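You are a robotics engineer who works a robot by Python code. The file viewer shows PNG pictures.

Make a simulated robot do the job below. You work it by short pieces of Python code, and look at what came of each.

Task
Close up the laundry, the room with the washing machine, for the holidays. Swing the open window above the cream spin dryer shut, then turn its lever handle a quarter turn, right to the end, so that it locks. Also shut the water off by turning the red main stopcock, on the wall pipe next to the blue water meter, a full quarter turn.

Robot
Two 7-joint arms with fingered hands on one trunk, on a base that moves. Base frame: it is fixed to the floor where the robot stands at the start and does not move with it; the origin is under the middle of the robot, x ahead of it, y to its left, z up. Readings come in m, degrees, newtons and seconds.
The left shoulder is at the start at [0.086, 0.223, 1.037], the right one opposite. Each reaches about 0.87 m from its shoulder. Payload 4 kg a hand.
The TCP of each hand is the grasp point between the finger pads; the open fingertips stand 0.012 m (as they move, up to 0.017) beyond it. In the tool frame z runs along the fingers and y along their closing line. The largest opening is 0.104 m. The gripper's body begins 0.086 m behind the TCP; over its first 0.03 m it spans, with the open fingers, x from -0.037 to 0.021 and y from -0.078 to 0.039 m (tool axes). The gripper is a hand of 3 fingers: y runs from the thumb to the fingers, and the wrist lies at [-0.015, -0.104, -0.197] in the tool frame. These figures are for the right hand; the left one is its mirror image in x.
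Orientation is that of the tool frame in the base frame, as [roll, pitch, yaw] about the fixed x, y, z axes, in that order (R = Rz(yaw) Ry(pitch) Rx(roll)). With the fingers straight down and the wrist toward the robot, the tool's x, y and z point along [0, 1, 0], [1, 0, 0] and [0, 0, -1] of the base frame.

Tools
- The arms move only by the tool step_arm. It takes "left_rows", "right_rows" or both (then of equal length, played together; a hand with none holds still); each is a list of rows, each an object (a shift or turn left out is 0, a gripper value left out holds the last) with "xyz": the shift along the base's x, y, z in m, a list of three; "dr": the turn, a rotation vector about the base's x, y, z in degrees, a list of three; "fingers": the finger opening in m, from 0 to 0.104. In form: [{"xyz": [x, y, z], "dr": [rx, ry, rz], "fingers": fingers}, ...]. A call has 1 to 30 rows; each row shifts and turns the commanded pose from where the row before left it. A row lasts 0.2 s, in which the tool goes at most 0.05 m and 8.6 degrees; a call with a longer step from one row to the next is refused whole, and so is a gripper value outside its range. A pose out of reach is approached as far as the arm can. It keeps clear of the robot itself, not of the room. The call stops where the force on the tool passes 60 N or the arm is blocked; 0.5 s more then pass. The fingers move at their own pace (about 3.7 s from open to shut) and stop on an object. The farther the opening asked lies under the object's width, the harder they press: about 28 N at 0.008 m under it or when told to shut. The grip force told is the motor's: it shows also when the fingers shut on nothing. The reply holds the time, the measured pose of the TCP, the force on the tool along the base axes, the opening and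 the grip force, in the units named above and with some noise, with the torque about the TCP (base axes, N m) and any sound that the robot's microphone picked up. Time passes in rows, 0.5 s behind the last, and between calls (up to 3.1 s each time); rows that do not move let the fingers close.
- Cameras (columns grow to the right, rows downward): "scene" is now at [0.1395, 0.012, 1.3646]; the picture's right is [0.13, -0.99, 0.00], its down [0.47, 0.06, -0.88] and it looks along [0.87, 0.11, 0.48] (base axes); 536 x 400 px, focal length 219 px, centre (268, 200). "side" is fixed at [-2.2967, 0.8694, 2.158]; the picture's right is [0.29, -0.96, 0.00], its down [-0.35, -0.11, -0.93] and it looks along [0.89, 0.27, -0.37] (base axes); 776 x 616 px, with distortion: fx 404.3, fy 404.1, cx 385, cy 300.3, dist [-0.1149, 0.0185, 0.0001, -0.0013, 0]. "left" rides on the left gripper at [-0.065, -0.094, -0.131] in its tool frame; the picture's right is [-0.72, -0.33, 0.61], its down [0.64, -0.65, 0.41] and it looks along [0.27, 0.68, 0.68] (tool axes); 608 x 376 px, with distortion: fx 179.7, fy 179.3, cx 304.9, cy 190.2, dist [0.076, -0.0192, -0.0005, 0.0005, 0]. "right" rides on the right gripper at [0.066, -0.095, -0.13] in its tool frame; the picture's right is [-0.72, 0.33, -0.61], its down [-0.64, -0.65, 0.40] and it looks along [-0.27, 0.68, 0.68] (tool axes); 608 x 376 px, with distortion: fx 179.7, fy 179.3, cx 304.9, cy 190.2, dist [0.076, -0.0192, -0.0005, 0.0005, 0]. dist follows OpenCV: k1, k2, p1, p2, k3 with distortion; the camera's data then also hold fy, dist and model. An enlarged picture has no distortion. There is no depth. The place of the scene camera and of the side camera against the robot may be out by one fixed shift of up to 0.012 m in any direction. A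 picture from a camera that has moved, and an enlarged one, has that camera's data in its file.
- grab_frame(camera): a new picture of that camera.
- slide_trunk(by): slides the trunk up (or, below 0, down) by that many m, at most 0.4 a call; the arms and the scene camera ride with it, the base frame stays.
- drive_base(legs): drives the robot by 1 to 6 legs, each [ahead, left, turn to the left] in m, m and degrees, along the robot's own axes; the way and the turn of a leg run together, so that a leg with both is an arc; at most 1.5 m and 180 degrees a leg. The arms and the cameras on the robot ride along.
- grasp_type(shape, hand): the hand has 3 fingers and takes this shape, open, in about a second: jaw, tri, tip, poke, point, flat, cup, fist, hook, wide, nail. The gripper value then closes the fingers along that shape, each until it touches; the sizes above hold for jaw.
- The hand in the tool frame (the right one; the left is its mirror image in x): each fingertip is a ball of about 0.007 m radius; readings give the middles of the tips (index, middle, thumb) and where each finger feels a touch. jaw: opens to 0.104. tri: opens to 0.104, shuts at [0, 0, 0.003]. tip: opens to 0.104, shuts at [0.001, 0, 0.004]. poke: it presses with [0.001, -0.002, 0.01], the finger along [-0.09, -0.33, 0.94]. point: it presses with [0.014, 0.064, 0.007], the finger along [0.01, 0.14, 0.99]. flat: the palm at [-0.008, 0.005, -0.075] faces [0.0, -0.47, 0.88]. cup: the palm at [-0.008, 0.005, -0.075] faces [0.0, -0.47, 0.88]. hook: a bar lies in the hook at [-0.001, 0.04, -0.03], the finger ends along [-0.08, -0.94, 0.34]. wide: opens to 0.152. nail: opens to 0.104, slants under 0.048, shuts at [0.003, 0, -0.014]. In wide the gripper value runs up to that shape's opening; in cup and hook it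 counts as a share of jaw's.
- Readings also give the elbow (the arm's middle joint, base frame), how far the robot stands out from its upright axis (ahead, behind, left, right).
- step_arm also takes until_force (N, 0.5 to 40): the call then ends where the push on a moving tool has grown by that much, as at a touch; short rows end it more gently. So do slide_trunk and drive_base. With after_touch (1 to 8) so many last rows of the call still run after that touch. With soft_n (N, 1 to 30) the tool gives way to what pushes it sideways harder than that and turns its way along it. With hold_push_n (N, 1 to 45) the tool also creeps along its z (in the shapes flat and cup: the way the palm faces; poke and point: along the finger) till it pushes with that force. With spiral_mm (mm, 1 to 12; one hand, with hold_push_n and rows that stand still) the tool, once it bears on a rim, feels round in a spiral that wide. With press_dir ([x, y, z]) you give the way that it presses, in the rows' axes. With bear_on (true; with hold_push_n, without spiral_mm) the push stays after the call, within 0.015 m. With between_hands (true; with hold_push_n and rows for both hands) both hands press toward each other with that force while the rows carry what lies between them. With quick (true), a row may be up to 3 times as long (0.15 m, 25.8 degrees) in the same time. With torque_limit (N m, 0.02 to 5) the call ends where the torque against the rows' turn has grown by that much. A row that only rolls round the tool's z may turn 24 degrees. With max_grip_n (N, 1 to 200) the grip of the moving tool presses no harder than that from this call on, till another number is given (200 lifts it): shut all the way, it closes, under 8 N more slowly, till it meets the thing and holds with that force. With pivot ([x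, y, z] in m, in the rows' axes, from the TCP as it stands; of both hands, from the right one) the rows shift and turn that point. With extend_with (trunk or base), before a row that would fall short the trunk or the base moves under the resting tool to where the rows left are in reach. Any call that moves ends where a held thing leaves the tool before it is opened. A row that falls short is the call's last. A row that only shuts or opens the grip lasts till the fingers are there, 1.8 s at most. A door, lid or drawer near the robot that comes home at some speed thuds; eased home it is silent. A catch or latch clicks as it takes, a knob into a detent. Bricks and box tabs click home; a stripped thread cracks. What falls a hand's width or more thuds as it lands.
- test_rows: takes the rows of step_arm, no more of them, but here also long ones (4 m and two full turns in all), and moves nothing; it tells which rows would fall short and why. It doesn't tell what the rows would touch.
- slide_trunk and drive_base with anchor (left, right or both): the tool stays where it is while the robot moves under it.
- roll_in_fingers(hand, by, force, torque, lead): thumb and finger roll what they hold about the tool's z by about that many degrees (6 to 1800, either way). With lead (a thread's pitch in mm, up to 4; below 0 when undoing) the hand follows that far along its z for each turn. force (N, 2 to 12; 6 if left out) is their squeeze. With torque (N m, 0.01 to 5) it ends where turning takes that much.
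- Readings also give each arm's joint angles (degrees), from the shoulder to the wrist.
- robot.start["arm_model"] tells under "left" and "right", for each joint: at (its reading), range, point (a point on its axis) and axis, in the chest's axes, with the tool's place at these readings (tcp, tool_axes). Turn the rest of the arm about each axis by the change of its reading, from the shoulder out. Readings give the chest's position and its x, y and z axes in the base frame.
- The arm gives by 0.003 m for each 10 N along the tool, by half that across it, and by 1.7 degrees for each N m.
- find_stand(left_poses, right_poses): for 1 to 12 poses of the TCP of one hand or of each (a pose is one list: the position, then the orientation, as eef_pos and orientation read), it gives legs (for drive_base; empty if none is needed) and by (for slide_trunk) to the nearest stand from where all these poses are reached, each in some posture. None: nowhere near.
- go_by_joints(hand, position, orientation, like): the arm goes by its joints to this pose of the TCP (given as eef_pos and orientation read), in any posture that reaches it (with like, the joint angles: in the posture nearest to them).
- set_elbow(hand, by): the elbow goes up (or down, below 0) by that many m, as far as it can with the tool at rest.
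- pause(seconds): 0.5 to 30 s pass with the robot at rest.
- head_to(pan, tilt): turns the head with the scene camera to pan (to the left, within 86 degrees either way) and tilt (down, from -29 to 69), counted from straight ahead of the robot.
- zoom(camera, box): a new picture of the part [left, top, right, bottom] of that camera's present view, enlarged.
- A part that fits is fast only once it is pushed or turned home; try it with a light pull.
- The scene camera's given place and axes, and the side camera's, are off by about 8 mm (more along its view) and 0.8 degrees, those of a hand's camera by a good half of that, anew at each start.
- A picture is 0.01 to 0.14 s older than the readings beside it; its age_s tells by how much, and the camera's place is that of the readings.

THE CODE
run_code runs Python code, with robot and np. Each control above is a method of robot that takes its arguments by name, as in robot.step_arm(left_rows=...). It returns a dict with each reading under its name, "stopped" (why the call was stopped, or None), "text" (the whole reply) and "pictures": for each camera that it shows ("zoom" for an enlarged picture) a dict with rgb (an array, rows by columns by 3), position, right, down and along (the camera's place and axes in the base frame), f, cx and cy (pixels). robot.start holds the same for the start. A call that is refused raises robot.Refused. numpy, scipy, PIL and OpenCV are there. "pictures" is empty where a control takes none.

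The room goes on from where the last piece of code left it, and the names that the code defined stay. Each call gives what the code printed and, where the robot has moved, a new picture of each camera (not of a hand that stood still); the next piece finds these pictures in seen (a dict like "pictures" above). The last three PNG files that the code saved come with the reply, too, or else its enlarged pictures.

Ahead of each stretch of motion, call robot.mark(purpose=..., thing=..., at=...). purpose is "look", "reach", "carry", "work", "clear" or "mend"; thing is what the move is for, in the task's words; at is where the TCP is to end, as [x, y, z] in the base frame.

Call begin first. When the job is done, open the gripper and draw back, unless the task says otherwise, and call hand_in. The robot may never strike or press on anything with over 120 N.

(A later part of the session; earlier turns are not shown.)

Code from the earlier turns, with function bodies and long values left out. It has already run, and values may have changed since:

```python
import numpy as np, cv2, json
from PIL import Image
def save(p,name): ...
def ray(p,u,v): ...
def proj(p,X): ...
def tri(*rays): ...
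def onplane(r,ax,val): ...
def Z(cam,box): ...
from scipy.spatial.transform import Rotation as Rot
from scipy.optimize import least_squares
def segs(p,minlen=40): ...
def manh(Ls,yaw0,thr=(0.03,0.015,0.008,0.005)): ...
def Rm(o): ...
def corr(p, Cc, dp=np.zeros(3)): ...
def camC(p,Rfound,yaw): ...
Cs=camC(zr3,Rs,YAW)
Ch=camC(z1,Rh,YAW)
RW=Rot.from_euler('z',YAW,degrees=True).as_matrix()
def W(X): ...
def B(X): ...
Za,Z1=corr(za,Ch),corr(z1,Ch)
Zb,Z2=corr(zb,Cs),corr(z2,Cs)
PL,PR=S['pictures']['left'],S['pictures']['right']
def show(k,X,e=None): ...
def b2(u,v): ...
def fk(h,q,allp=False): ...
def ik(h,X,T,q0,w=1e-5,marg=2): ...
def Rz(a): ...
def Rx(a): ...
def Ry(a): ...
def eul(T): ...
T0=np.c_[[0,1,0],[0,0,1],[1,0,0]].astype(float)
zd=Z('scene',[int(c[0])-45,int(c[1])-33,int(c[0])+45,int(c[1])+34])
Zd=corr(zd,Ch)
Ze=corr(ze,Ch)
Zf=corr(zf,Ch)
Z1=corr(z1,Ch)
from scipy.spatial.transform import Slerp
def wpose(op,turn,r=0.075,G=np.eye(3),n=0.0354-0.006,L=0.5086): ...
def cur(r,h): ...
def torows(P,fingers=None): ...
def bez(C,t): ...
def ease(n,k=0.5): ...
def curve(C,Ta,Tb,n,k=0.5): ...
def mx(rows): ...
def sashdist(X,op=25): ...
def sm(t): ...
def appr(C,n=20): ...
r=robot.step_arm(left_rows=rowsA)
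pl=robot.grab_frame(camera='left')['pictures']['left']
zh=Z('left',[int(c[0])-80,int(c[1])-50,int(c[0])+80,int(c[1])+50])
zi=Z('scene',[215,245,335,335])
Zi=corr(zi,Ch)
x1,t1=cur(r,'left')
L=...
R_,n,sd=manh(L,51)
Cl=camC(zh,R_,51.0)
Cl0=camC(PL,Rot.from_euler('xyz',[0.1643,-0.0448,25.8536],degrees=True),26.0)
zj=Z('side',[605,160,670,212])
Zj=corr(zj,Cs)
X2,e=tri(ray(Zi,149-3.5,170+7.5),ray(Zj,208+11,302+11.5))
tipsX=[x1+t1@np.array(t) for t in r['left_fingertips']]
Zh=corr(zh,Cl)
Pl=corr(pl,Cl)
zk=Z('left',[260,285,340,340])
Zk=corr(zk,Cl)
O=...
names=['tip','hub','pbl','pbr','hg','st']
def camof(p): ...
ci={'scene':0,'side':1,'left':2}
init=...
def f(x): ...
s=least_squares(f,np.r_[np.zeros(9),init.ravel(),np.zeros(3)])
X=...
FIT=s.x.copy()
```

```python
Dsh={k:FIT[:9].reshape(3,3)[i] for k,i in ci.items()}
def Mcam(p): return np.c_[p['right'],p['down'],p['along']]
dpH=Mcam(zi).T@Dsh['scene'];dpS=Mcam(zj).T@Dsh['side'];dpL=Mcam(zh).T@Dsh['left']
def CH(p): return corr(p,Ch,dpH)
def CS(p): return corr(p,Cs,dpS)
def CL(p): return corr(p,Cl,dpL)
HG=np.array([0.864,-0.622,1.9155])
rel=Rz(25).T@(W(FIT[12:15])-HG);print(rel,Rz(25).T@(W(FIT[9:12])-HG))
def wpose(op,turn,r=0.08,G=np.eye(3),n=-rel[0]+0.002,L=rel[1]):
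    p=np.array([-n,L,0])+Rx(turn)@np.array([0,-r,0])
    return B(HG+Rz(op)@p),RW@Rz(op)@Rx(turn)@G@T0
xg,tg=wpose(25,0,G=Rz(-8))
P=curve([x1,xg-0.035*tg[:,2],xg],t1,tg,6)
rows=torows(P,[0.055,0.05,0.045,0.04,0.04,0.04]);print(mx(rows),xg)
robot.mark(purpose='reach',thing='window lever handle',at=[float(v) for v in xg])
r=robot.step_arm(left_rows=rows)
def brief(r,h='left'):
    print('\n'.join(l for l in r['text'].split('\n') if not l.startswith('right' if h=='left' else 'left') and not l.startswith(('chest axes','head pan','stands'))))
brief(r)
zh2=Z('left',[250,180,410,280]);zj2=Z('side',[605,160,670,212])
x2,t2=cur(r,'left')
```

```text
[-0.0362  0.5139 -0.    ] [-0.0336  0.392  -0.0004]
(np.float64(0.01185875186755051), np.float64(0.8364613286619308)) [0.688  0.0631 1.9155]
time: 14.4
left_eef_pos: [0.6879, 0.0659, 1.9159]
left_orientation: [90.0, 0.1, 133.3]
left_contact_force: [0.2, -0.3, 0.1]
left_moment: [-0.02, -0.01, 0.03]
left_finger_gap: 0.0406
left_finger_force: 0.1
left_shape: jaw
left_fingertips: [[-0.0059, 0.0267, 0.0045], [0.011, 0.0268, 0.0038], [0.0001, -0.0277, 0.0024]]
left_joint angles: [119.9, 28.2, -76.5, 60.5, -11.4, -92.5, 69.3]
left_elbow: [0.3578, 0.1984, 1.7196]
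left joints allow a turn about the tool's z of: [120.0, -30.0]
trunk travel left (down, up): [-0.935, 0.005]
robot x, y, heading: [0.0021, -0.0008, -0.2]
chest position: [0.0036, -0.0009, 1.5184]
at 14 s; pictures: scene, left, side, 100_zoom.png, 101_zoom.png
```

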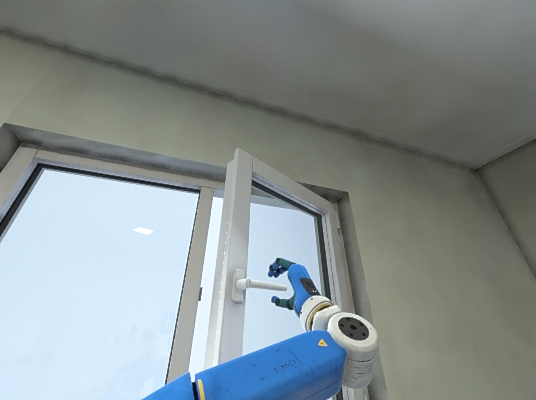

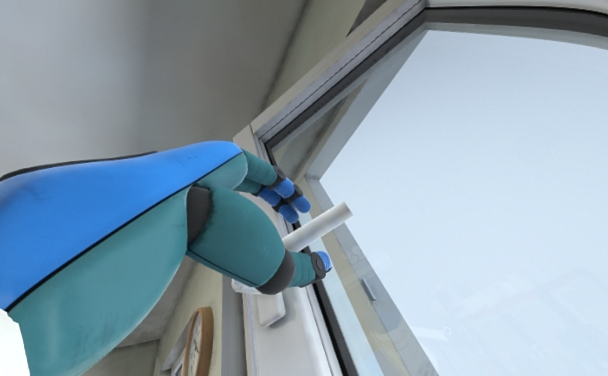

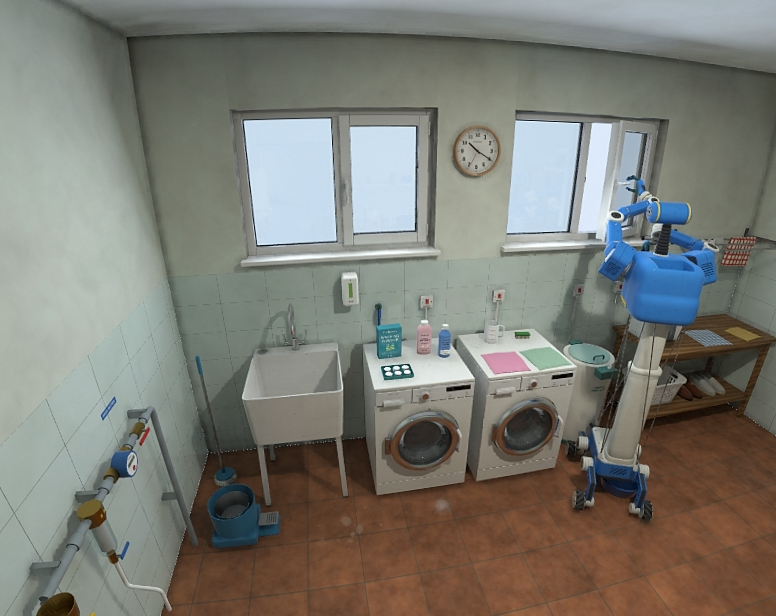

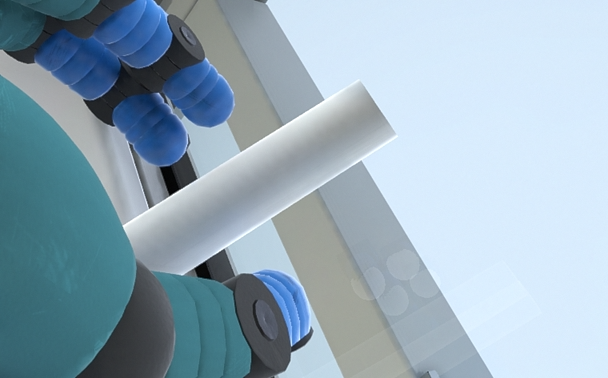

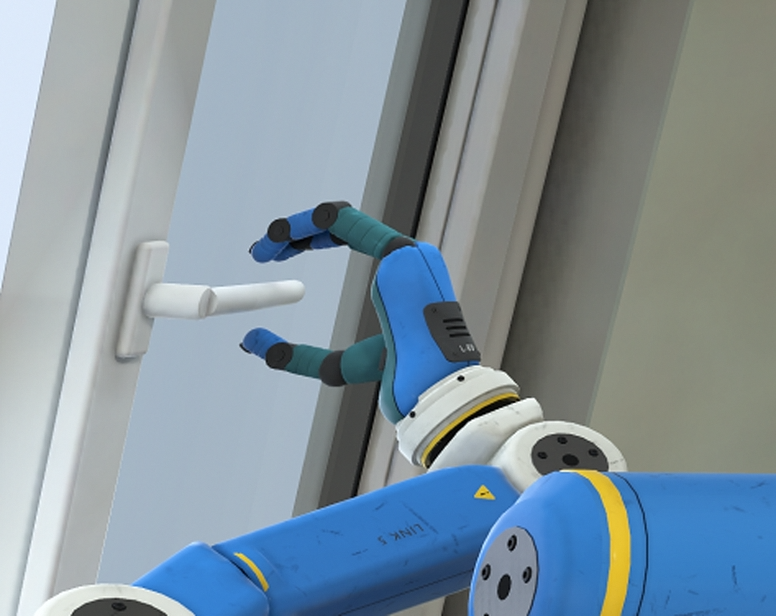

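```python
Zh2=CL(zh2)
X,e=tri(ray(CL(zh),438,158),ray(Zh2,378,108),ray(CH(zi),314,193));show('tip',X,e)
print('tip in tool',t2.T@(X-x2),'hub in tool',t2.T@(FIT[12:15]-x2))
print(proj(Zh2,FIT[9:12]),[proj(Zh2,x2+t2@np.array(t)) for t in r['left_fingertips']])
for uv in [(378,108),(250,190),(160,246)]:
    X=onplane(ray(Zh2,*uv),2,1.9155);print(t2.T@(X-x2))
```

```text
tip [0.725 0.041 1.914] room [ 0.669 -0.281  1.914] [0.001  0.0008 0.0016]
tip in tool [-0.0435 -0.0017  0.0095] hub in tool [ 0.0774 -0.0003 -0.0106]
[369.6123 102.6754] [array([201.2129, 109.0767]), array([154.1925, 146.4975]), array([256.5626, 312.3329])]
[-0.0431 -0.0005  0.0129]
[-0.008  -0.0004  0.0069]
[ 0.0176 -0.0004  0.0019]
at 14 s; pictures: none, as the robot has not moved
```

```python
r=robot.step_arm(left_rows=[{'fingers':0.0}])
brief(r)
if 0.008<r['left_finger_gap']<0.03:
    angs=25-21.5*ease(14,0.7)
    P=[wpose(a,0,G=Rz(-8*a/25)) for a in angs]
    rows=torows(P);print(mx(rows))
    robot.mark(purpose='work',thing='open window, swung shut',at=[float(v) for v in wpose(0,0)[0]])
    r=robot.step_arm(left_rows=rows)
    brief(r);print(P[-1][0])
zh3=Z('left',[250,180,410,280]);zj3=Z('side',[570,150,660,222])
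```

```text
time: 16.3
left_eef_pos: [0.6884, 0.0614, 1.9165]
left_orientation: [90.0, 0.0, 133.1]
left_contact_force: [2.4, -0.9, 2.0]
left_mean force: [0.1, -0.32, 0.84]
left_moment: [0.05, 0.05, -0.04]
left_finger_gap: 0.0112
left_finger_force: 28.4
left_shape: jaw
left_fingertips: [[-0.001, 0.0102, 0.0041], [0.0117, 0.0119, 0.0022], [0.001, -0.0141, 0.0023]]
left_touch: [[-0.0006, 0.0066, 0.0042], [0.0125, 0.0084, 0.0038], [0.0004, -0.0095, 0.0044]]
left_joint angles: [120.0, 28.3, -76.4, 60.6, -11.4, -92.4, 69.2]
left_elbow: [0.3578, 0.1984, 1.7196]
left joints allow a turn about the tool's z of: [120.0, -30.0]
trunk travel left (down, up): [-0.935, 0.005]
robot x, y, heading: [0.0021, -0.0008, -0.2]
chest position: [0.0062, -0.0037, 1.5188]
(np.float64(0.01567711275486827), np.float64(1.4023265306122463))
time: 20.0
left_eef_pos: [0.8011, 0.1816, 1.9153]
left_orientation: [90.1, 0.2, 118.6]
left_contact_force: [0.1, -0.5, -0.1]
left_moment: [0.01, 0.03, -0.01]
left_finger_gap: 0.0001
left_finger_force: 2.8
left_shape: jaw
left_fingertips: [[-0.0055, 0.0026, 0.0037], [0.0104, 0.0032, 0.003], [0.0024, -0.0039, 0.002]]
left_joint angles: [112.7, 39.3, -76.1, 51.7, -13.1, -61.3, 85.9]
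left_elbow: [0.372, 0.2668, 1.6944]
left joints allow a turn about the tool's z of: [60.0, -30.0]
trunk travel left (down, up): [-0.935, 0.005]
robot x, y, heading: [0.0022, -0.0008, -0.2]
chest position: [0.0034, -0.0001, 1.5197]
heard: thud
stopped in row 14 (left hand): the held thing left the tool; the commanded pose is now the measured one
[0.8023 0.1785 1.9155]
at 20 s; pictures: scene, left, side, 105_zoom.png, 106_zoom.png
```

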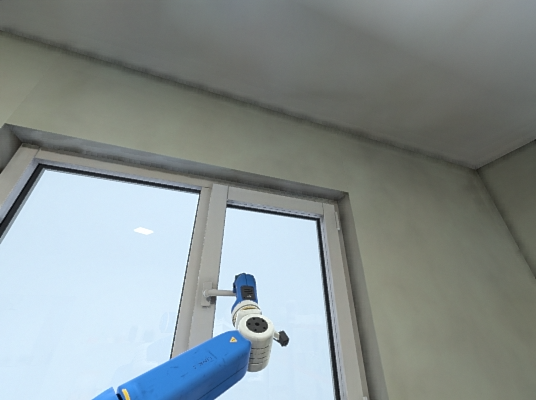

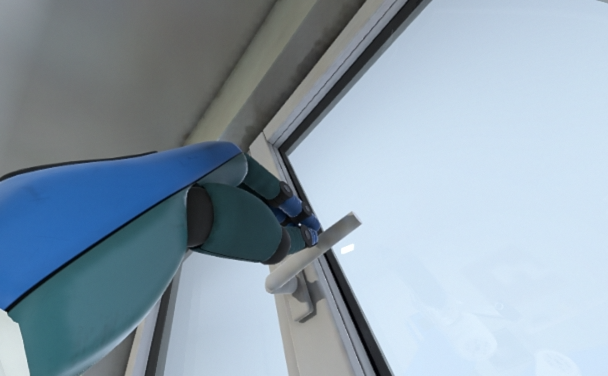

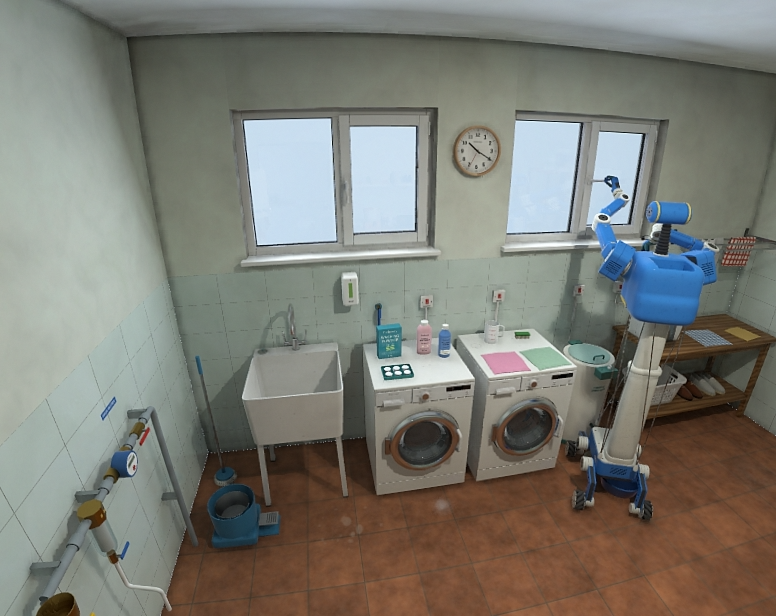

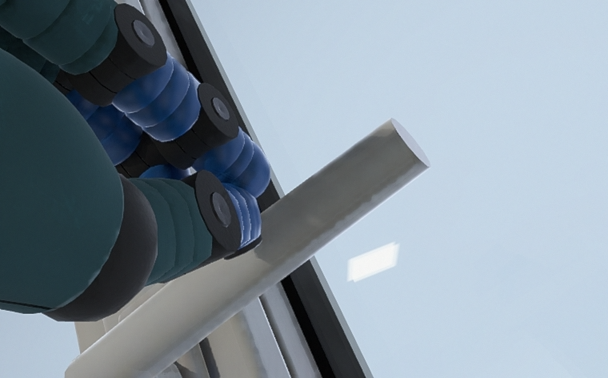

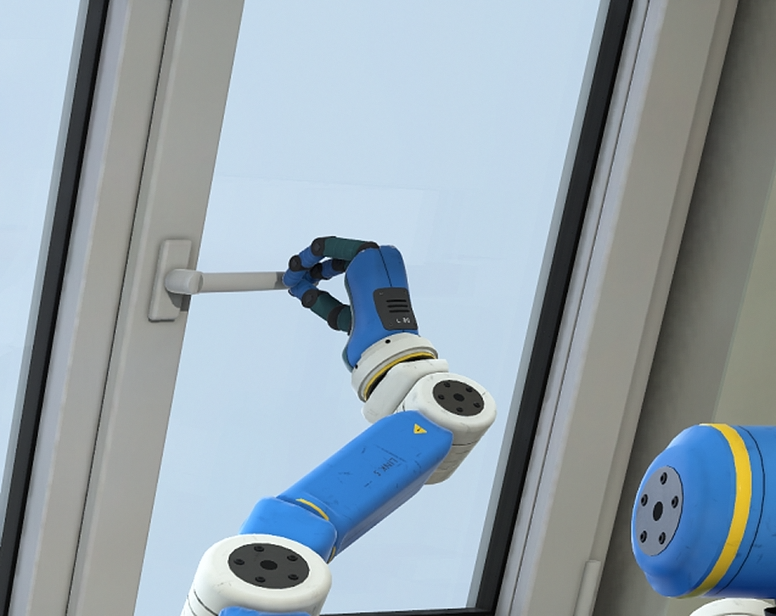

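```python
x3,t3=cur(r,'left')
zm=Z('scene',[180,160,360,295]);zn=Z('scene',[185,262,275,329]);zo=Z('scene',[180,160,270,227])
for P_ in (CH(zm),CH(zo)):
    out=[]
    for s in segs(P_,70):
        n=s[:3]
        if abs(n[2])<0.3: continue
        d=W(np.cross(n,[0,0,1]));a=np.degrees(np.arctan(-d[0]/d[1]))
        out.append((round(float(a),1),int(s[3])))
    print(sorted(out))
X=onplane(ray(CL(zh3),411,143),2,1.9155);show('tip',X);print(t3.T@(X-x3))
```

```text
[(-0.2, 83), (-0.1, 444), (-0.0, 90), (-0.0, 120), (-0.0, 121), (0.0, 269), (-0.0, 444), (-0.0, 481), (0.1, 270), (0.1, 276)]
[(-0.8, 125), (-0.1, 76), (-0.1, 543), (0.0, 112), (0.0, 117), (0.0, 251), (-0.0, 258), (0.0, 261), (0.0, 416), (0.0, 542), (0.1, 86), (0.1, 243), (0.1, 257), (0.2, 114), (0.2, 259)]
tip [0.852 0.166 1.916] room [ 0.838 -0.225  1.916] 
[-0.0384  0.0001  0.0371]
at 20 s; pictures: 108_zoom.png, 109_zoom.png, 110_zoom.png
```

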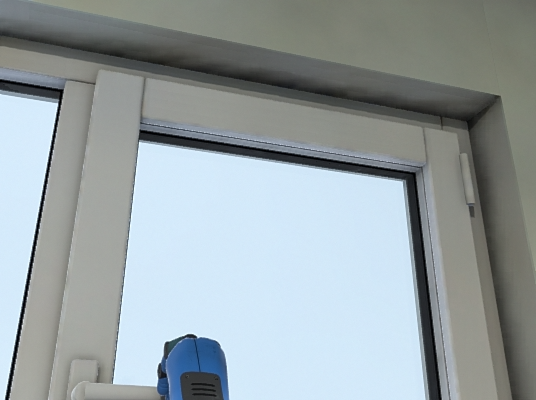

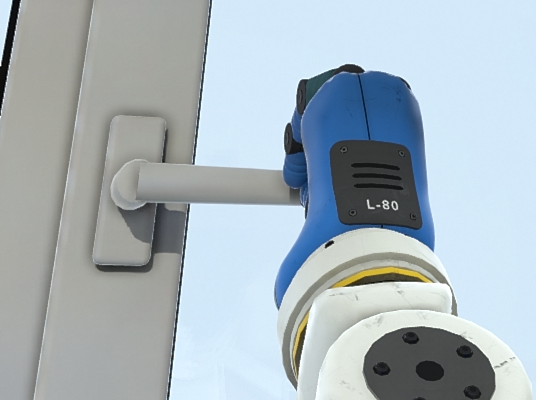

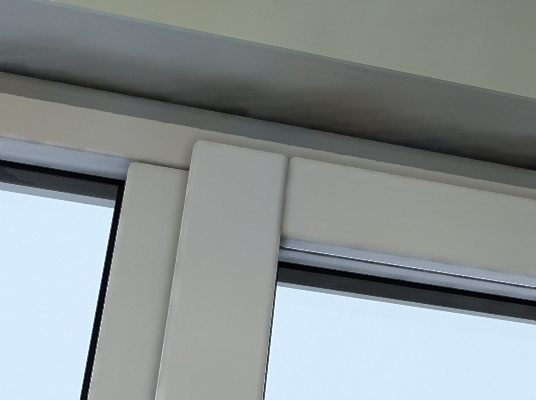

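```python
pl3=robot.grab_frame(camera='left')['pictures']['left']
zp=Z('left',[245,255,365,330])
X,e=tri(ray(CH(zn),137,184),ray(CS(zj3),187,281));show('hub',X,e)
for nme,X in (('hub',B(HG+rel)),('tip',B(HG+np.array([-0.0336,0.392,0])))):
    print(nme,W(X),proj(CH(zn),X),proj(CS(zj3),X),proj(CL(zh3),X),proj(CL(zp),X))
for i,nme in ((2,'pbl'),(3,'pbr')):
    X=B(HG+Rz(25).T@(W(FIT[9+3*i:12+3*i])-HG));print(nme,W(X),proj(CH(zn),X),proj(CS(zj3),X),proj(CL(zp),X))
```

```text
hub [0.807 0.275 1.916] room [ 0.846 -0.107  1.916] [0.001 0.001]
hub [ 0.8278 -0.1081  1.9155] [142.0464 182.4946] [201.6384 281.1866] [ 84.5512 374.7924] [132.269 127.421]
tip [ 0.8304 -0.23    1.9155] [384.0454 192.5135] [320.207 277.748] [413.2991 120.4737] [ 574.6451 -214.8003]
pbl [ 0.8625 -0.0982  1.8806] [105.0757 265.0028] [159.9505 317.91  ] [255.4999 313.9724]
pbr [ 0.8648 -0.1236  1.882 ] [157.2977 263.2308] [183.4331 315.394 ] [340.8386 253.0917]
at 20 s; pictures: 112_zoom.png
```

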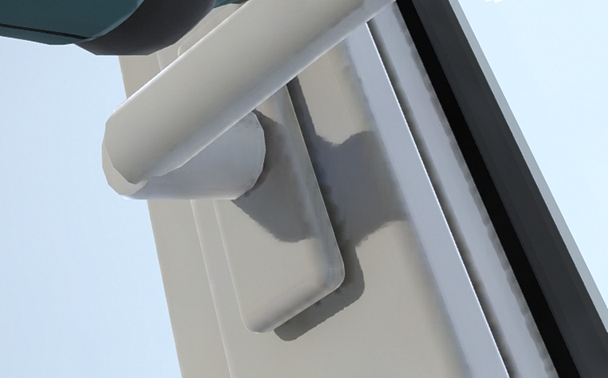

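```python
for nme,a,b,c in (('hub',(137,184),(187,281),(126,150)),('pbl',(98,263),(154,319),(249,322)),('pbr',(149,264),(177,318),(335,262))):
    show(nme,*tri(ray(CH(zn),*a),ray(CS(zj3),*b),ray(CL(zp),*c)))
    show(nme+' scene+hand',*tri(ray(CH(zn),*a),ray(CL(zp),*c)))
print([proj(CL(zh3),x3+t3@np.array(t)) for t in r['left_fingertips']],[proj(CS(zj3),x3+t3@np.array(t)) for t in r['left_fingertips']],[proj(CH(zn),x3+t3@np.array(t)) for t in r['left_fingertips']])
print(W(x3),W(P[-1][0]))
for p in (zh3,zp,pl3): print(p['position'],t3.T@(p['position']-x3))
print(zn['position'],zi['position'],zd['position'],zn['along'],zi['along'],zd['along'])
```

```text
hub [0.794 0.274 1.915] room [ 0.834 -0.102  1.915] [0.0045 0.0033 0.0025]
hub scene+hand [0.79  0.268 1.913] room [ 0.828 -0.105  1.913] [0.0014 0.0014]
pbl [0.818 0.294 1.881] room [ 0.865 -0.094  1.881] [0.0011 0.0009 0.0003]
pbl scene+hand [0.818 0.294 1.881] room [ 0.864 -0.095  1.881] [0.0006 0.0006]
pbr [0.832 0.273 1.881] room [ 0.867 -0.12   1.881] [0.0007 0.0014 0.0007]
pbr scene+hand [0.832 0.272 1.882] room [ 0.867 -0.12   1.882] [0. 0.]
[array([234.7859, 175.8334]), array([184.0777, 211.6761]), array([215.2155, 216.2665])] [array([305.0085, 278.2485]), array([290.4463, 278.1585]), array([297.3876, 286.1623])] [array([325.4636, 179.3146]), array([294.0945, 176.4698]), array([309.6694, 192.7704])]
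[ 0.7996 -0.188   1.9153] [ 0.7994 -0.1912  1.9155]
[0.7171 0.0619 1.8223] [-0.0646 -0.0935 -0.1309]
[0.7171 0.0619 1.8223] [-0.0646 -0.0935 -0.1309]
[0.7171 0.0619 1.8223] [-0.0646 -0.0935 -0.1309]
[0.1406 0.0102 1.8551] [0.1417 0.0092 1.8541] [0.1403 0.0124 1.8542] [0.8718 0.1097 0.4775] [0.8721 0.1095 0.4768] [0.8718 0.1103 0.4774]
at 20 s; pictures: none, as the robot has not moved
```

```python
HUB=np.array([0.833,-0.1055,1.915])
def lpose(turn,r=0.085,dx=-0.004,G=np.eye(3)):
    return B(HUB+np.array([dx,0,0])+Rx(turn)@np.array([0,-r,0])),RW@Rx(turn)@G@T0
xa=(x3+P[-1][0])/2
xg,tg=lpose(0)
sl=Slerp([0,1],Rot.from_matrix([t3,tg]))
ts=[0,0.04,0.1,0.18,0.28,0.42,0.62,0.84,1.0]
Pp=[(xa+(xg-xa)*t,sl(t).as_matrix()) for t in ts]
rows=torows(Pp,0.034)
print(robot.test_rows(left_rows=rows+torows([lpose(a) for a in range(0,101,5)]))['text'])
robot.mark(purpose='mend',thing='window lever handle',at=[float(v) for v in xg])
r=robot.step_arm(left_rows=rows);brief(r)
x4,t4=cur(r,'left');print(W(x4),W(xg))
zh4=Z('left',[250,180,410,280])
```

```text
every row is in reach
left fingertips at the last pose, as now bent (base frame): [[0.79, 0.282, 1.825], [0.791, 0.279, 1.841], [0.786, 0.286, 1.834]]
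time: 23.1
left_eef_pos: [0.8309, 0.1909, 1.9151]
left_orientation: [90.1, 0.1, 116.1]
left_contact_force: [-0.3, -0.7, 0.7]
left_moment: [-0.03, 0.0, -0.02]
left_finger_gap: 0.0335
left_finger_force: 0.2
left_shape: jaw
left_fingertips: [[-0.006, 0.0245, 0.0043], [0.0107, 0.0239, 0.0043], [0.0001, -0.0245, 0.0032]]
left_joint angles: [112.2, 36.0, -75.8, 41.5, -15.7, -52.5, 90.3]
left_elbow: [0.3745, 0.2526, 1.687]
left joints allow a turn about the tool's z of: [60.0, -20.0]
trunk travel left (down, up): [-0.935, 0.005]
robot x, y, heading: [0.0021, -0.0008, -0.2]
chest position: [0.0049, -0.0006, 1.5193]
[ 0.8305 -0.1927  1.9151] [ 0.829  -0.1905  1.915 ]
at 23 s; pictures: scene, left, side, 115_zoom.png
```

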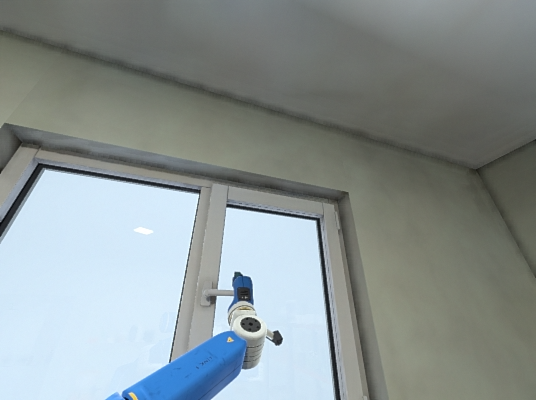

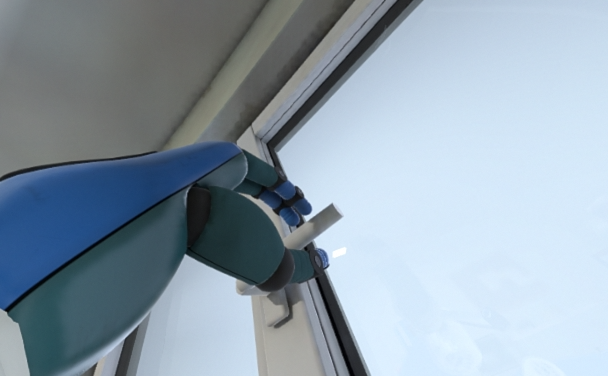

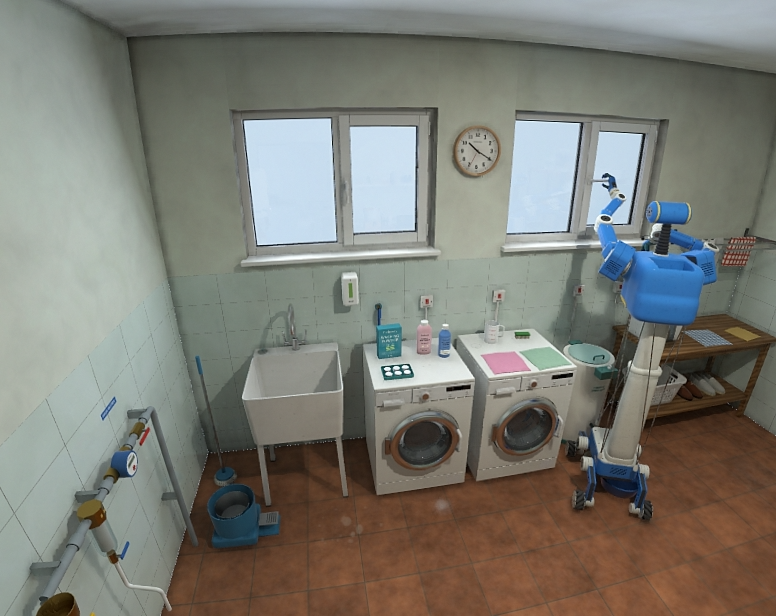

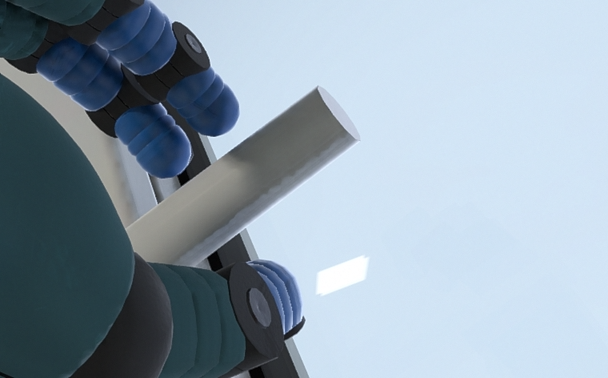

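```python
Zh4=CL(zh4)
for uv in [(339,113),(225,195),(165,246)]:
    o,d=ray(Zh4,*uv);o=t4.T@(o-x4);d=t4.T@d
    print(onplane((o,d),1,0.0))
print([proj(Zh4,x4+t4@np.array(t)) for t in r['left_fingertips']])
```

```text
[-0.0329  0.      0.0047]
[0.0002 0.     0.0021]
[0.0212 0.     0.0032]
[array([215.4844, 106.7837]), array([170.5778, 146.9645]), array([267.4741, 289.8334])]
at 23 s; pictures: none, as the robot has not moved
```

```python
r=robot.step_arm(left_rows=[{'fingers':0.0}],max_grip_n=14);brief(r)
if 0.008<r['left_finger_gap']<0.03:
    A=[0,2,6,11,17,23,29,35,40]
    Pp=[lpose(a,r=0.086,dx=-0.004+(0.002 if a>0 else 0)) for a in A]
    robot.mark(purpose='work',thing='window lever handle, a quarter turn',at=[float(v) for v in lpose(90)[0]])
    r=robot.step_arm(left_rows=torows(Pp));brief(r)
    x5,t5=cur(r,'left');print(W(x5),W(Pp[-1][0]),'F tool',t5.T@r['left_contact_force'])
zh5=Z('left',[250,180,410,280]);zn5=Z('scene',[180,262,290,344])
```

```text
time: 24.6
left_eef_pos: [0.8299, 0.1907, 1.915]
left_orientation: [90.1, 0.0, 116.1]
left_contact_force: [0.2, -0.3, 1.9]
left_mean force: [0.03, 0.15, 0.82]
left_moment: [0.05, 0.04, -0.01]
left_finger_gap: 0.0118
left_finger_force: 14.0
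left_shape: jaw
left_fingertips: [[-0.007, 0.0123, 0.0048], [0.0108, 0.0127, 0.0054], [-0.0003, -0.0137, 0.0034]]
left_touch: [[-0.0054, 0.0081, 0.0045], [0.0112, 0.0078, 0.0038], [0.0006, -0.0084, 0.0033]]
left_joint angles: [112.3, 35.9, -75.8, 41.3, -15.7, -52.4, 90.3]
left_elbow: [0.3753, 0.251, 1.693]
left joints allow a turn about the tool's z of: [60.0, -20.0]
trunk travel left (down, up): [-0.935, 0.005]
robot x, y, heading: [0.0021, -0.0008, -0.2]
chest position: [0.0048, -0.0006, 1.5194]
time: 26.8
left_eef_pos: [0.8137, 0.1984, 1.8781]
left_orientation: [88.3, -39.2, 116.6]
left_contact_force: [4.2, -8.4, 30.0]
left_moment: [-0.18, -0.31, -0.08]
left_finger_gap: 0.011
left_finger_force: 13.7
left_shape: jaw
left_fingertips: [[-0.005, 0.0253, 0.0071], [0.0119, 0.0197, 0.0072], [-0.0023, 0.0002, -0.0006]]
left_touch: [[-0.0071, 0.0222, 0.0069], [0.0105, 0.0163, 0.0065], [-0.0011, 0.0037, 0.0038]]
left_joint angles: [114.5, 54.5, -87.9, 63.5, -4.1, -34.4, 61.3]
left_elbow: [0.3346, 0.3439, 1.7078]
left joints allow a turn about the tool's z of: [30.0, -80.0]
trunk travel left (down, up): [-0.935, 0.005]
robot x, y, heading: [0.0021, -0.0009, -0.2]
chest position: [-0.0003, -0.011, 1.5187]
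[ 0.8183 -0.1784  1.8781] [ 0.831  -0.1714  1.8597] F tool [11.683  29.1714  0.8601]
at 27 s; pictures: scene, right, left, side, 119_zoom.png, 120_zoom.png
```

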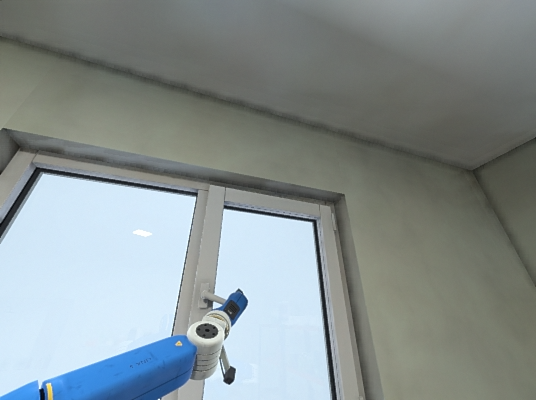

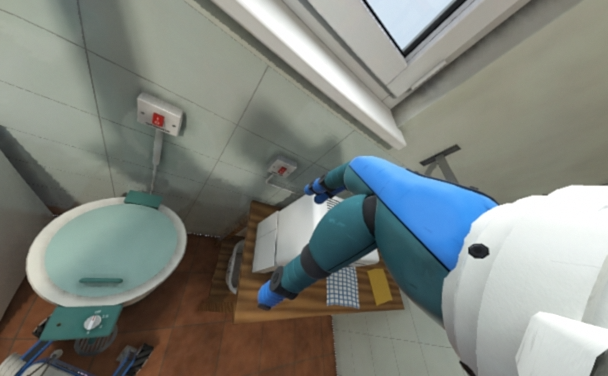

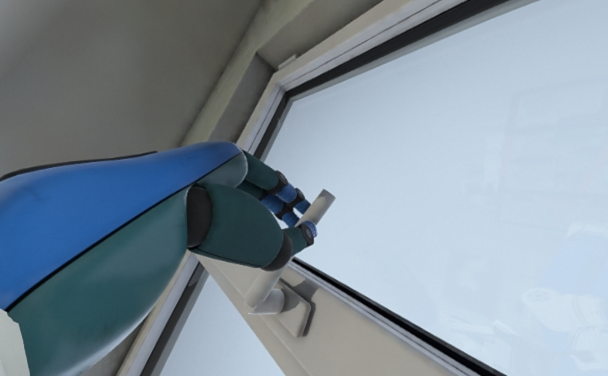

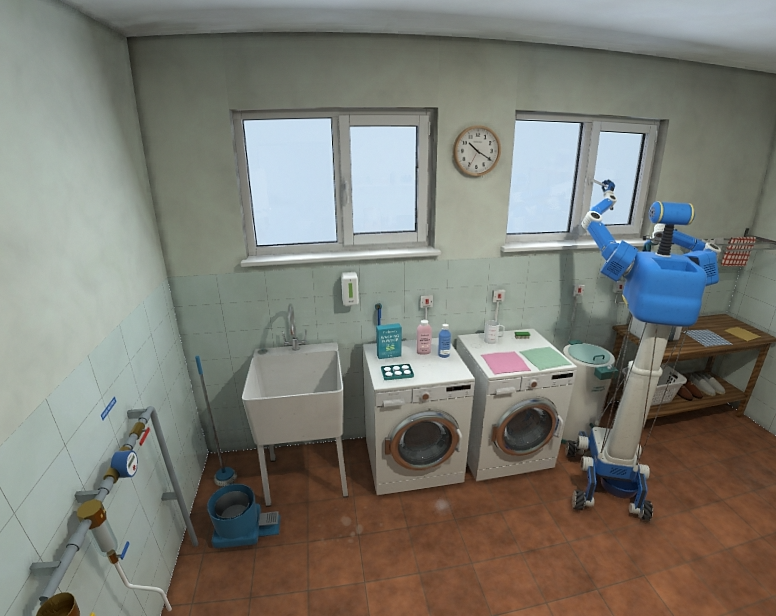

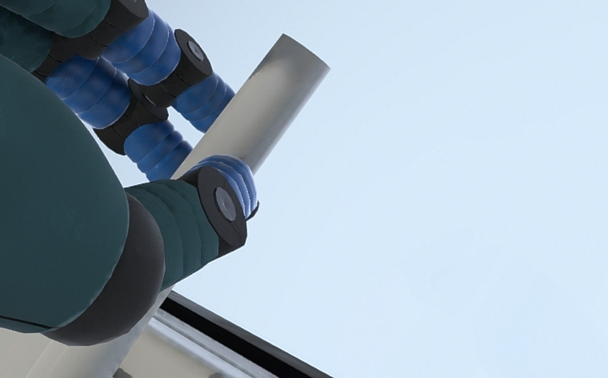

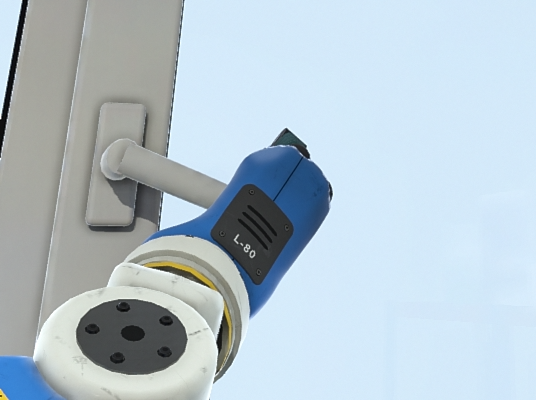

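```python
def sashang():
    zm=Z('scene',[180,160,360,295]);zo=Z('scene',[180,160,270,227])
    for P_ in (CH(zm),CH(zo)):
        out=[]
        for s in segs(P_,90):
            n=s[:3]
            if abs(n[2])<0.3: continue
            d=W(np.cross(n,[0,0,1]));a=np.degrees(np.arctan(-d[0]/d[1]))
            out.append((round(float(a),1),int(s[3])))
        print(sorted(out))
    return zo
zo5=sashang()
def onx(ry,xr):
    o,d=ry;o=W(o);d=W(d);return o+d*(xr-o[0])/d[0]
a=onx(ray(CH(zn5),128,160),0.828);b=onx(ray(CH(zn5),215,194),0.828);print(a,b,np.degrees(np.arctan2(a[2]-b[2],a[1]-b[1])))
zj5=Z('side',[570,150,660,222])
for t in r['left_touch']: print(W(x5+t5@np.array(t)))
Image.fromarray(np.hstack([zo['rgb'],zo5['rgb']])).save('a.png')
Image.fromarray(np.hstack([zj3['rgb'][:, :450],zj5['rgb'][:, :450]])).save('b.png')
```

```text
[(-0.1, 434), (-0.0, 496), (0.8, 350), (1.0, 96), (1.0, 276), (1.1, 267), (1.2, 137), (1.2, 270)]
[(-1.0, 107), (-0.1, 96), (-0.1, 542), (-0.0, 99), (0.0, 200), (0.0, 533), (0.1, 95), (0.8, 161), (1.0, 129), (1.1, 269), (1.1, 274), (1.1, 275), (1.1, 277), (1.2, 193), (1.2, 275)]
[ 0.828  -0.1106  1.9145] [ 0.828  -0.1642  1.8972] 17.9257872132076
[ 0.8248 -0.198   1.891 ]
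[ 0.8244 -0.1806  1.8975]
[ 0.822  -0.1816  1.8804]
at 27 s; pictures: a.png, b.png
```

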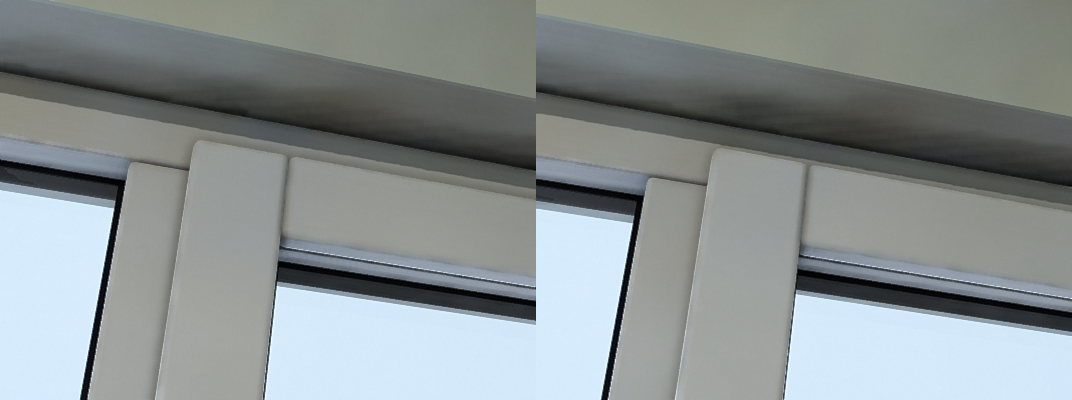

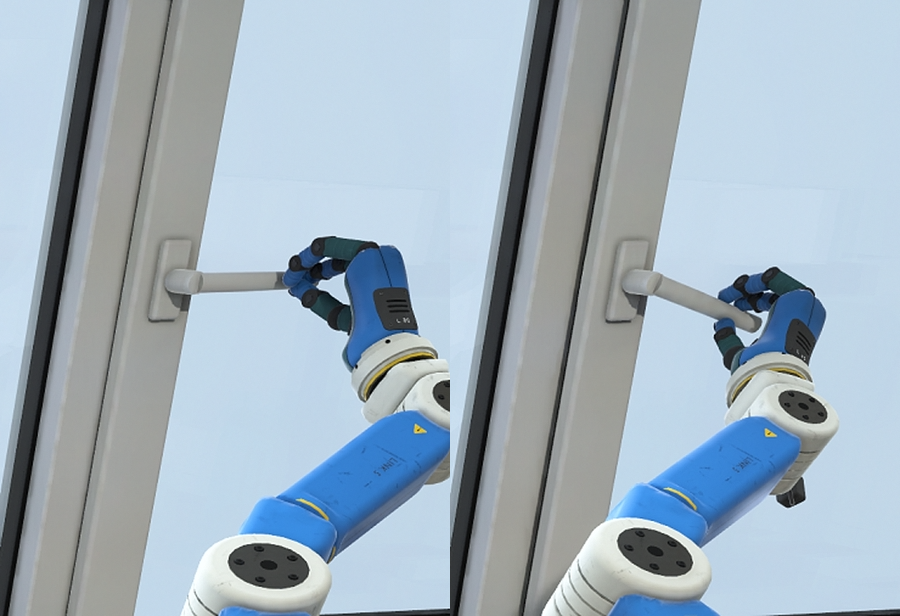

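```python
Pp=[lpose(a,r=0.086,dx=d) for a,d in [(40,-0.002),(36,-0.002),(30,-0.002),(24,-0.001),(20,0.001),(18,0.004),(18,0.006)]]
robot.mark(purpose='mend',thing='window, pressed shut by its lever handle',at=[float(v) for v in lpose(18)[0]])
r=robot.step_arm(left_rows=torows(Pp));brief(r)
def st(r):
    x,t=cur(r,'left');print('room',W(x),'cmd',W(Pp[-1][0]),'F tool',t.T@r['left_contact_force'],'F room',W(r['left_contact_force']))
    for k in r.get('left_touch',[]) or []:
        if k is not None and len(k)==3: print('  touch',W(x+t@np.array(k)))
st(r)
sashang()
zh6=Z('left',[250,180,410,280]);zj6=Z('side',[570,150,660,222])
save(zh6,'a.png');save(zj6,'b.png')
```

```text
time: 28.4
left_eef_pos: [0.8227, 0.1906, 1.8909]
left_orientation: [90.0, -18.2, 115.9]
left_contact_force: [-17.9, -4.4, -8.2]
left_moment: [-0.1, 0.18, 0.13]
left_finger_gap: 0.0123
left_finger_force: 4.9
left_shape: jaw
left_fingertips: [[-0.0062, 0.0082, 0.0033], [0.012, 0.0089, 0.0032], [0.0018, -0.014, 0.0027]]
left_touch: [-, -, [0.003, -0.0111, 0.0057]]
left_joint angles: [110.3, 44.3, -78.7, 53.1, -12.5, -45.1, 76.6]
left_elbow: [0.3672, 0.2986, 1.6875]
left joints allow a turn about the tool's z of: [40.0, -40.0]
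trunk travel left (down, up): [-0.935, 0.005]
robot x, y, heading: [0.002, -0.0009, -0.2]
chest position: [-0.0048, -0.0037, 1.5184]
room [ 0.823  -0.1893  1.8909] cmd [ 0.839  -0.1873  1.8884] F tool [  1.1064  -8.9956 -18.024 ] F room [-18.0172   3.8921  -8.2   ]
  touch [ 0.8287 -0.183   1.8813]
[(-0.1, 134), (-0.1, 439), (-0.1, 503), (-0.0, 266), (0.0, 272), (-0.0, 275), (-0.0, 440), (0.1, 270)]
[(-0.5, 125), (-0.1, 259), (-0.1, 261), (-0.1, 543), (0.0, 112), (-0.0, 255), (-0.0, 259), (0.0, 499), (-0.0, 542), (0.1, 114), (0.1, 117), (0.1, 246), (0.1, 260)]
at 29 s; pictures: scene, right, left, side, a.png, b.png
```

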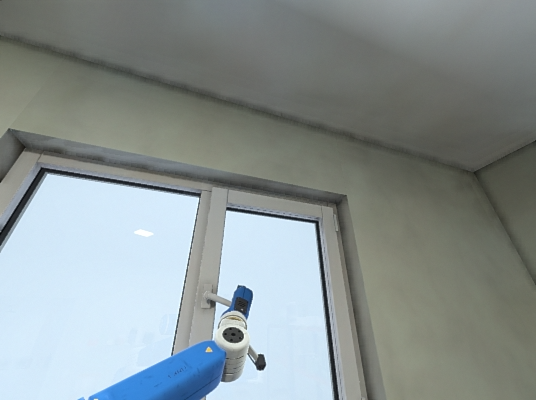

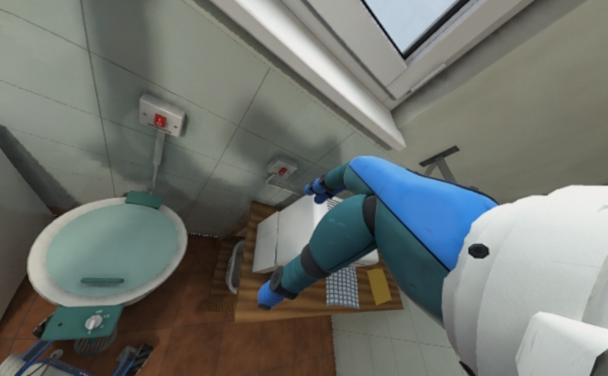

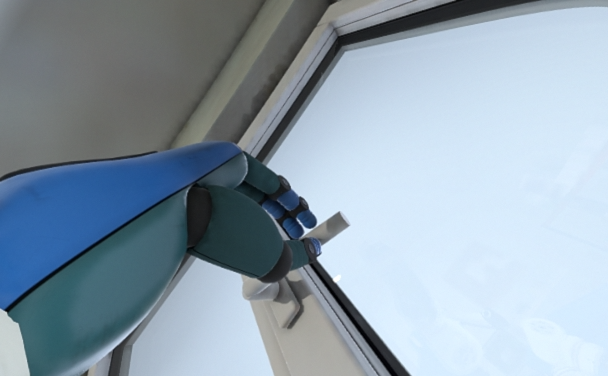

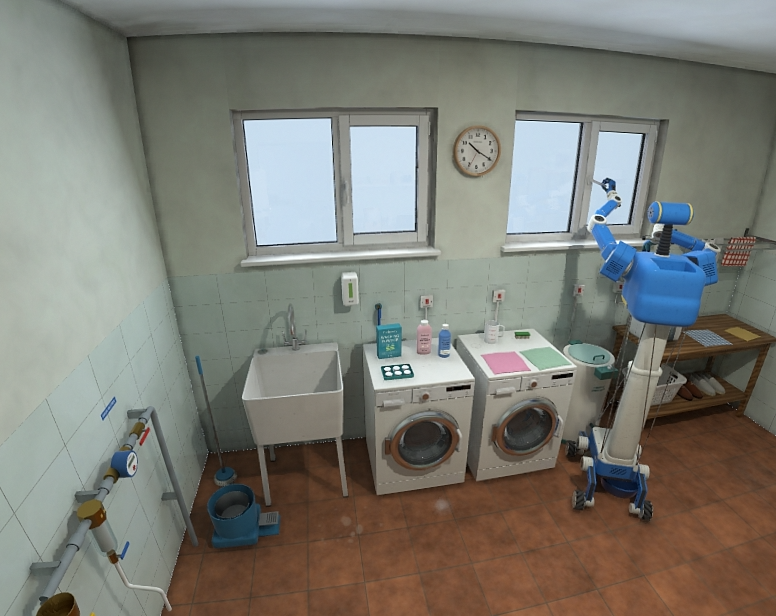

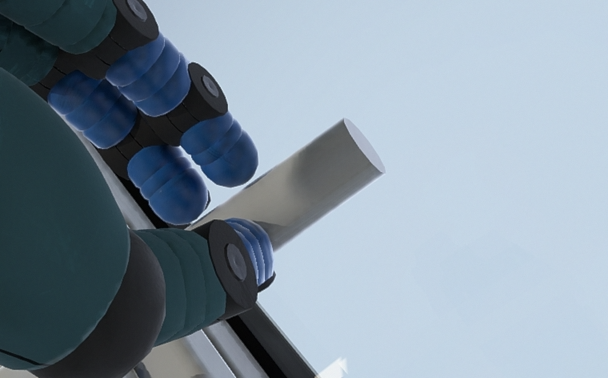

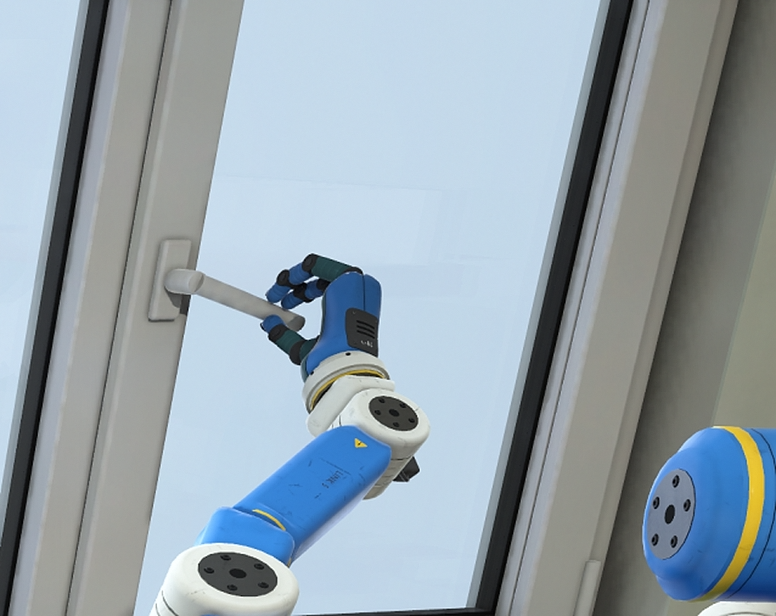

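```python
Pp=[lpose(a,r=0.086,dx=d) for a,d in [(18,0.006),(20,0.006),(23,0.007),(26,0.008),(29,0.009),(32,0.009),(35,0.009),(37,0.009)]]
robot.mark(purpose='work',thing='window lever handle, a quarter turn',at=[float(v) for v in lpose(90)[0]])
r=robot.step_arm(left_rows=torows(Pp),hold_push_n=14);brief(r)
st(r)
zh6=Z('left',[250,180,410,280]);zj6=Z('side',[570,150,660,222])
save(zh6,'a.png');save(zj6,'b.png')
```

```text
time: 29.5
left_eef_pos: [0.8224, 0.1913, 1.89]
left_orientation: [90.5, -18.3, 115.9]
left_contact_force: [-12.0, -2.9, -0.5]
left_moment: [-0.04, 0.07, 0.06]
left_finger_gap: 0.0122
left_finger_force: 5.0
left_shape: jaw
left_fingertips: [[-0.0069, 0.0086, 0.0025], [0.012, 0.0089, 0.0032], [0.0019, -0.0118, 0.0018]]
left_touch: [[-0.0055, 0.0037, 0.0071], [0.0117, 0.0037, 0.0068], [0.0017, -0.0091, 0.0043]]
left_joint angles: [110.5, 44.6, -78.5, 54.4, -11.5, -45.9, 75.4]
left_elbow: [0.3633, 0.3, 1.6871]
left joints allow a turn about the tool's z of: [40.0, -40.0]
trunk travel left (down, up): [-0.935, 0.005]
robot x, y, heading: [0.0022, -0.0007, -0.2]
chest position: [-0.0022, -0.0005, 1.5191]
stopped in row 1 (left hand): the held thing left the tool; the commanded pose is now the measured one
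room [ 0.823  -0.1886  1.89  ] cmd [ 0.842  -0.1742  1.8632] F tool [  2.3427  -1.4066 -12.0496] F room [-12.0568   2.654   -0.5   ]
  touch [ 0.8301 -0.195   1.8917]
  touch [ 0.8299 -0.1786  1.8971]
  touch [ 0.8273 -0.1841  1.8819]
at 30 s; pictures: scene, side, a.png, b.png
```

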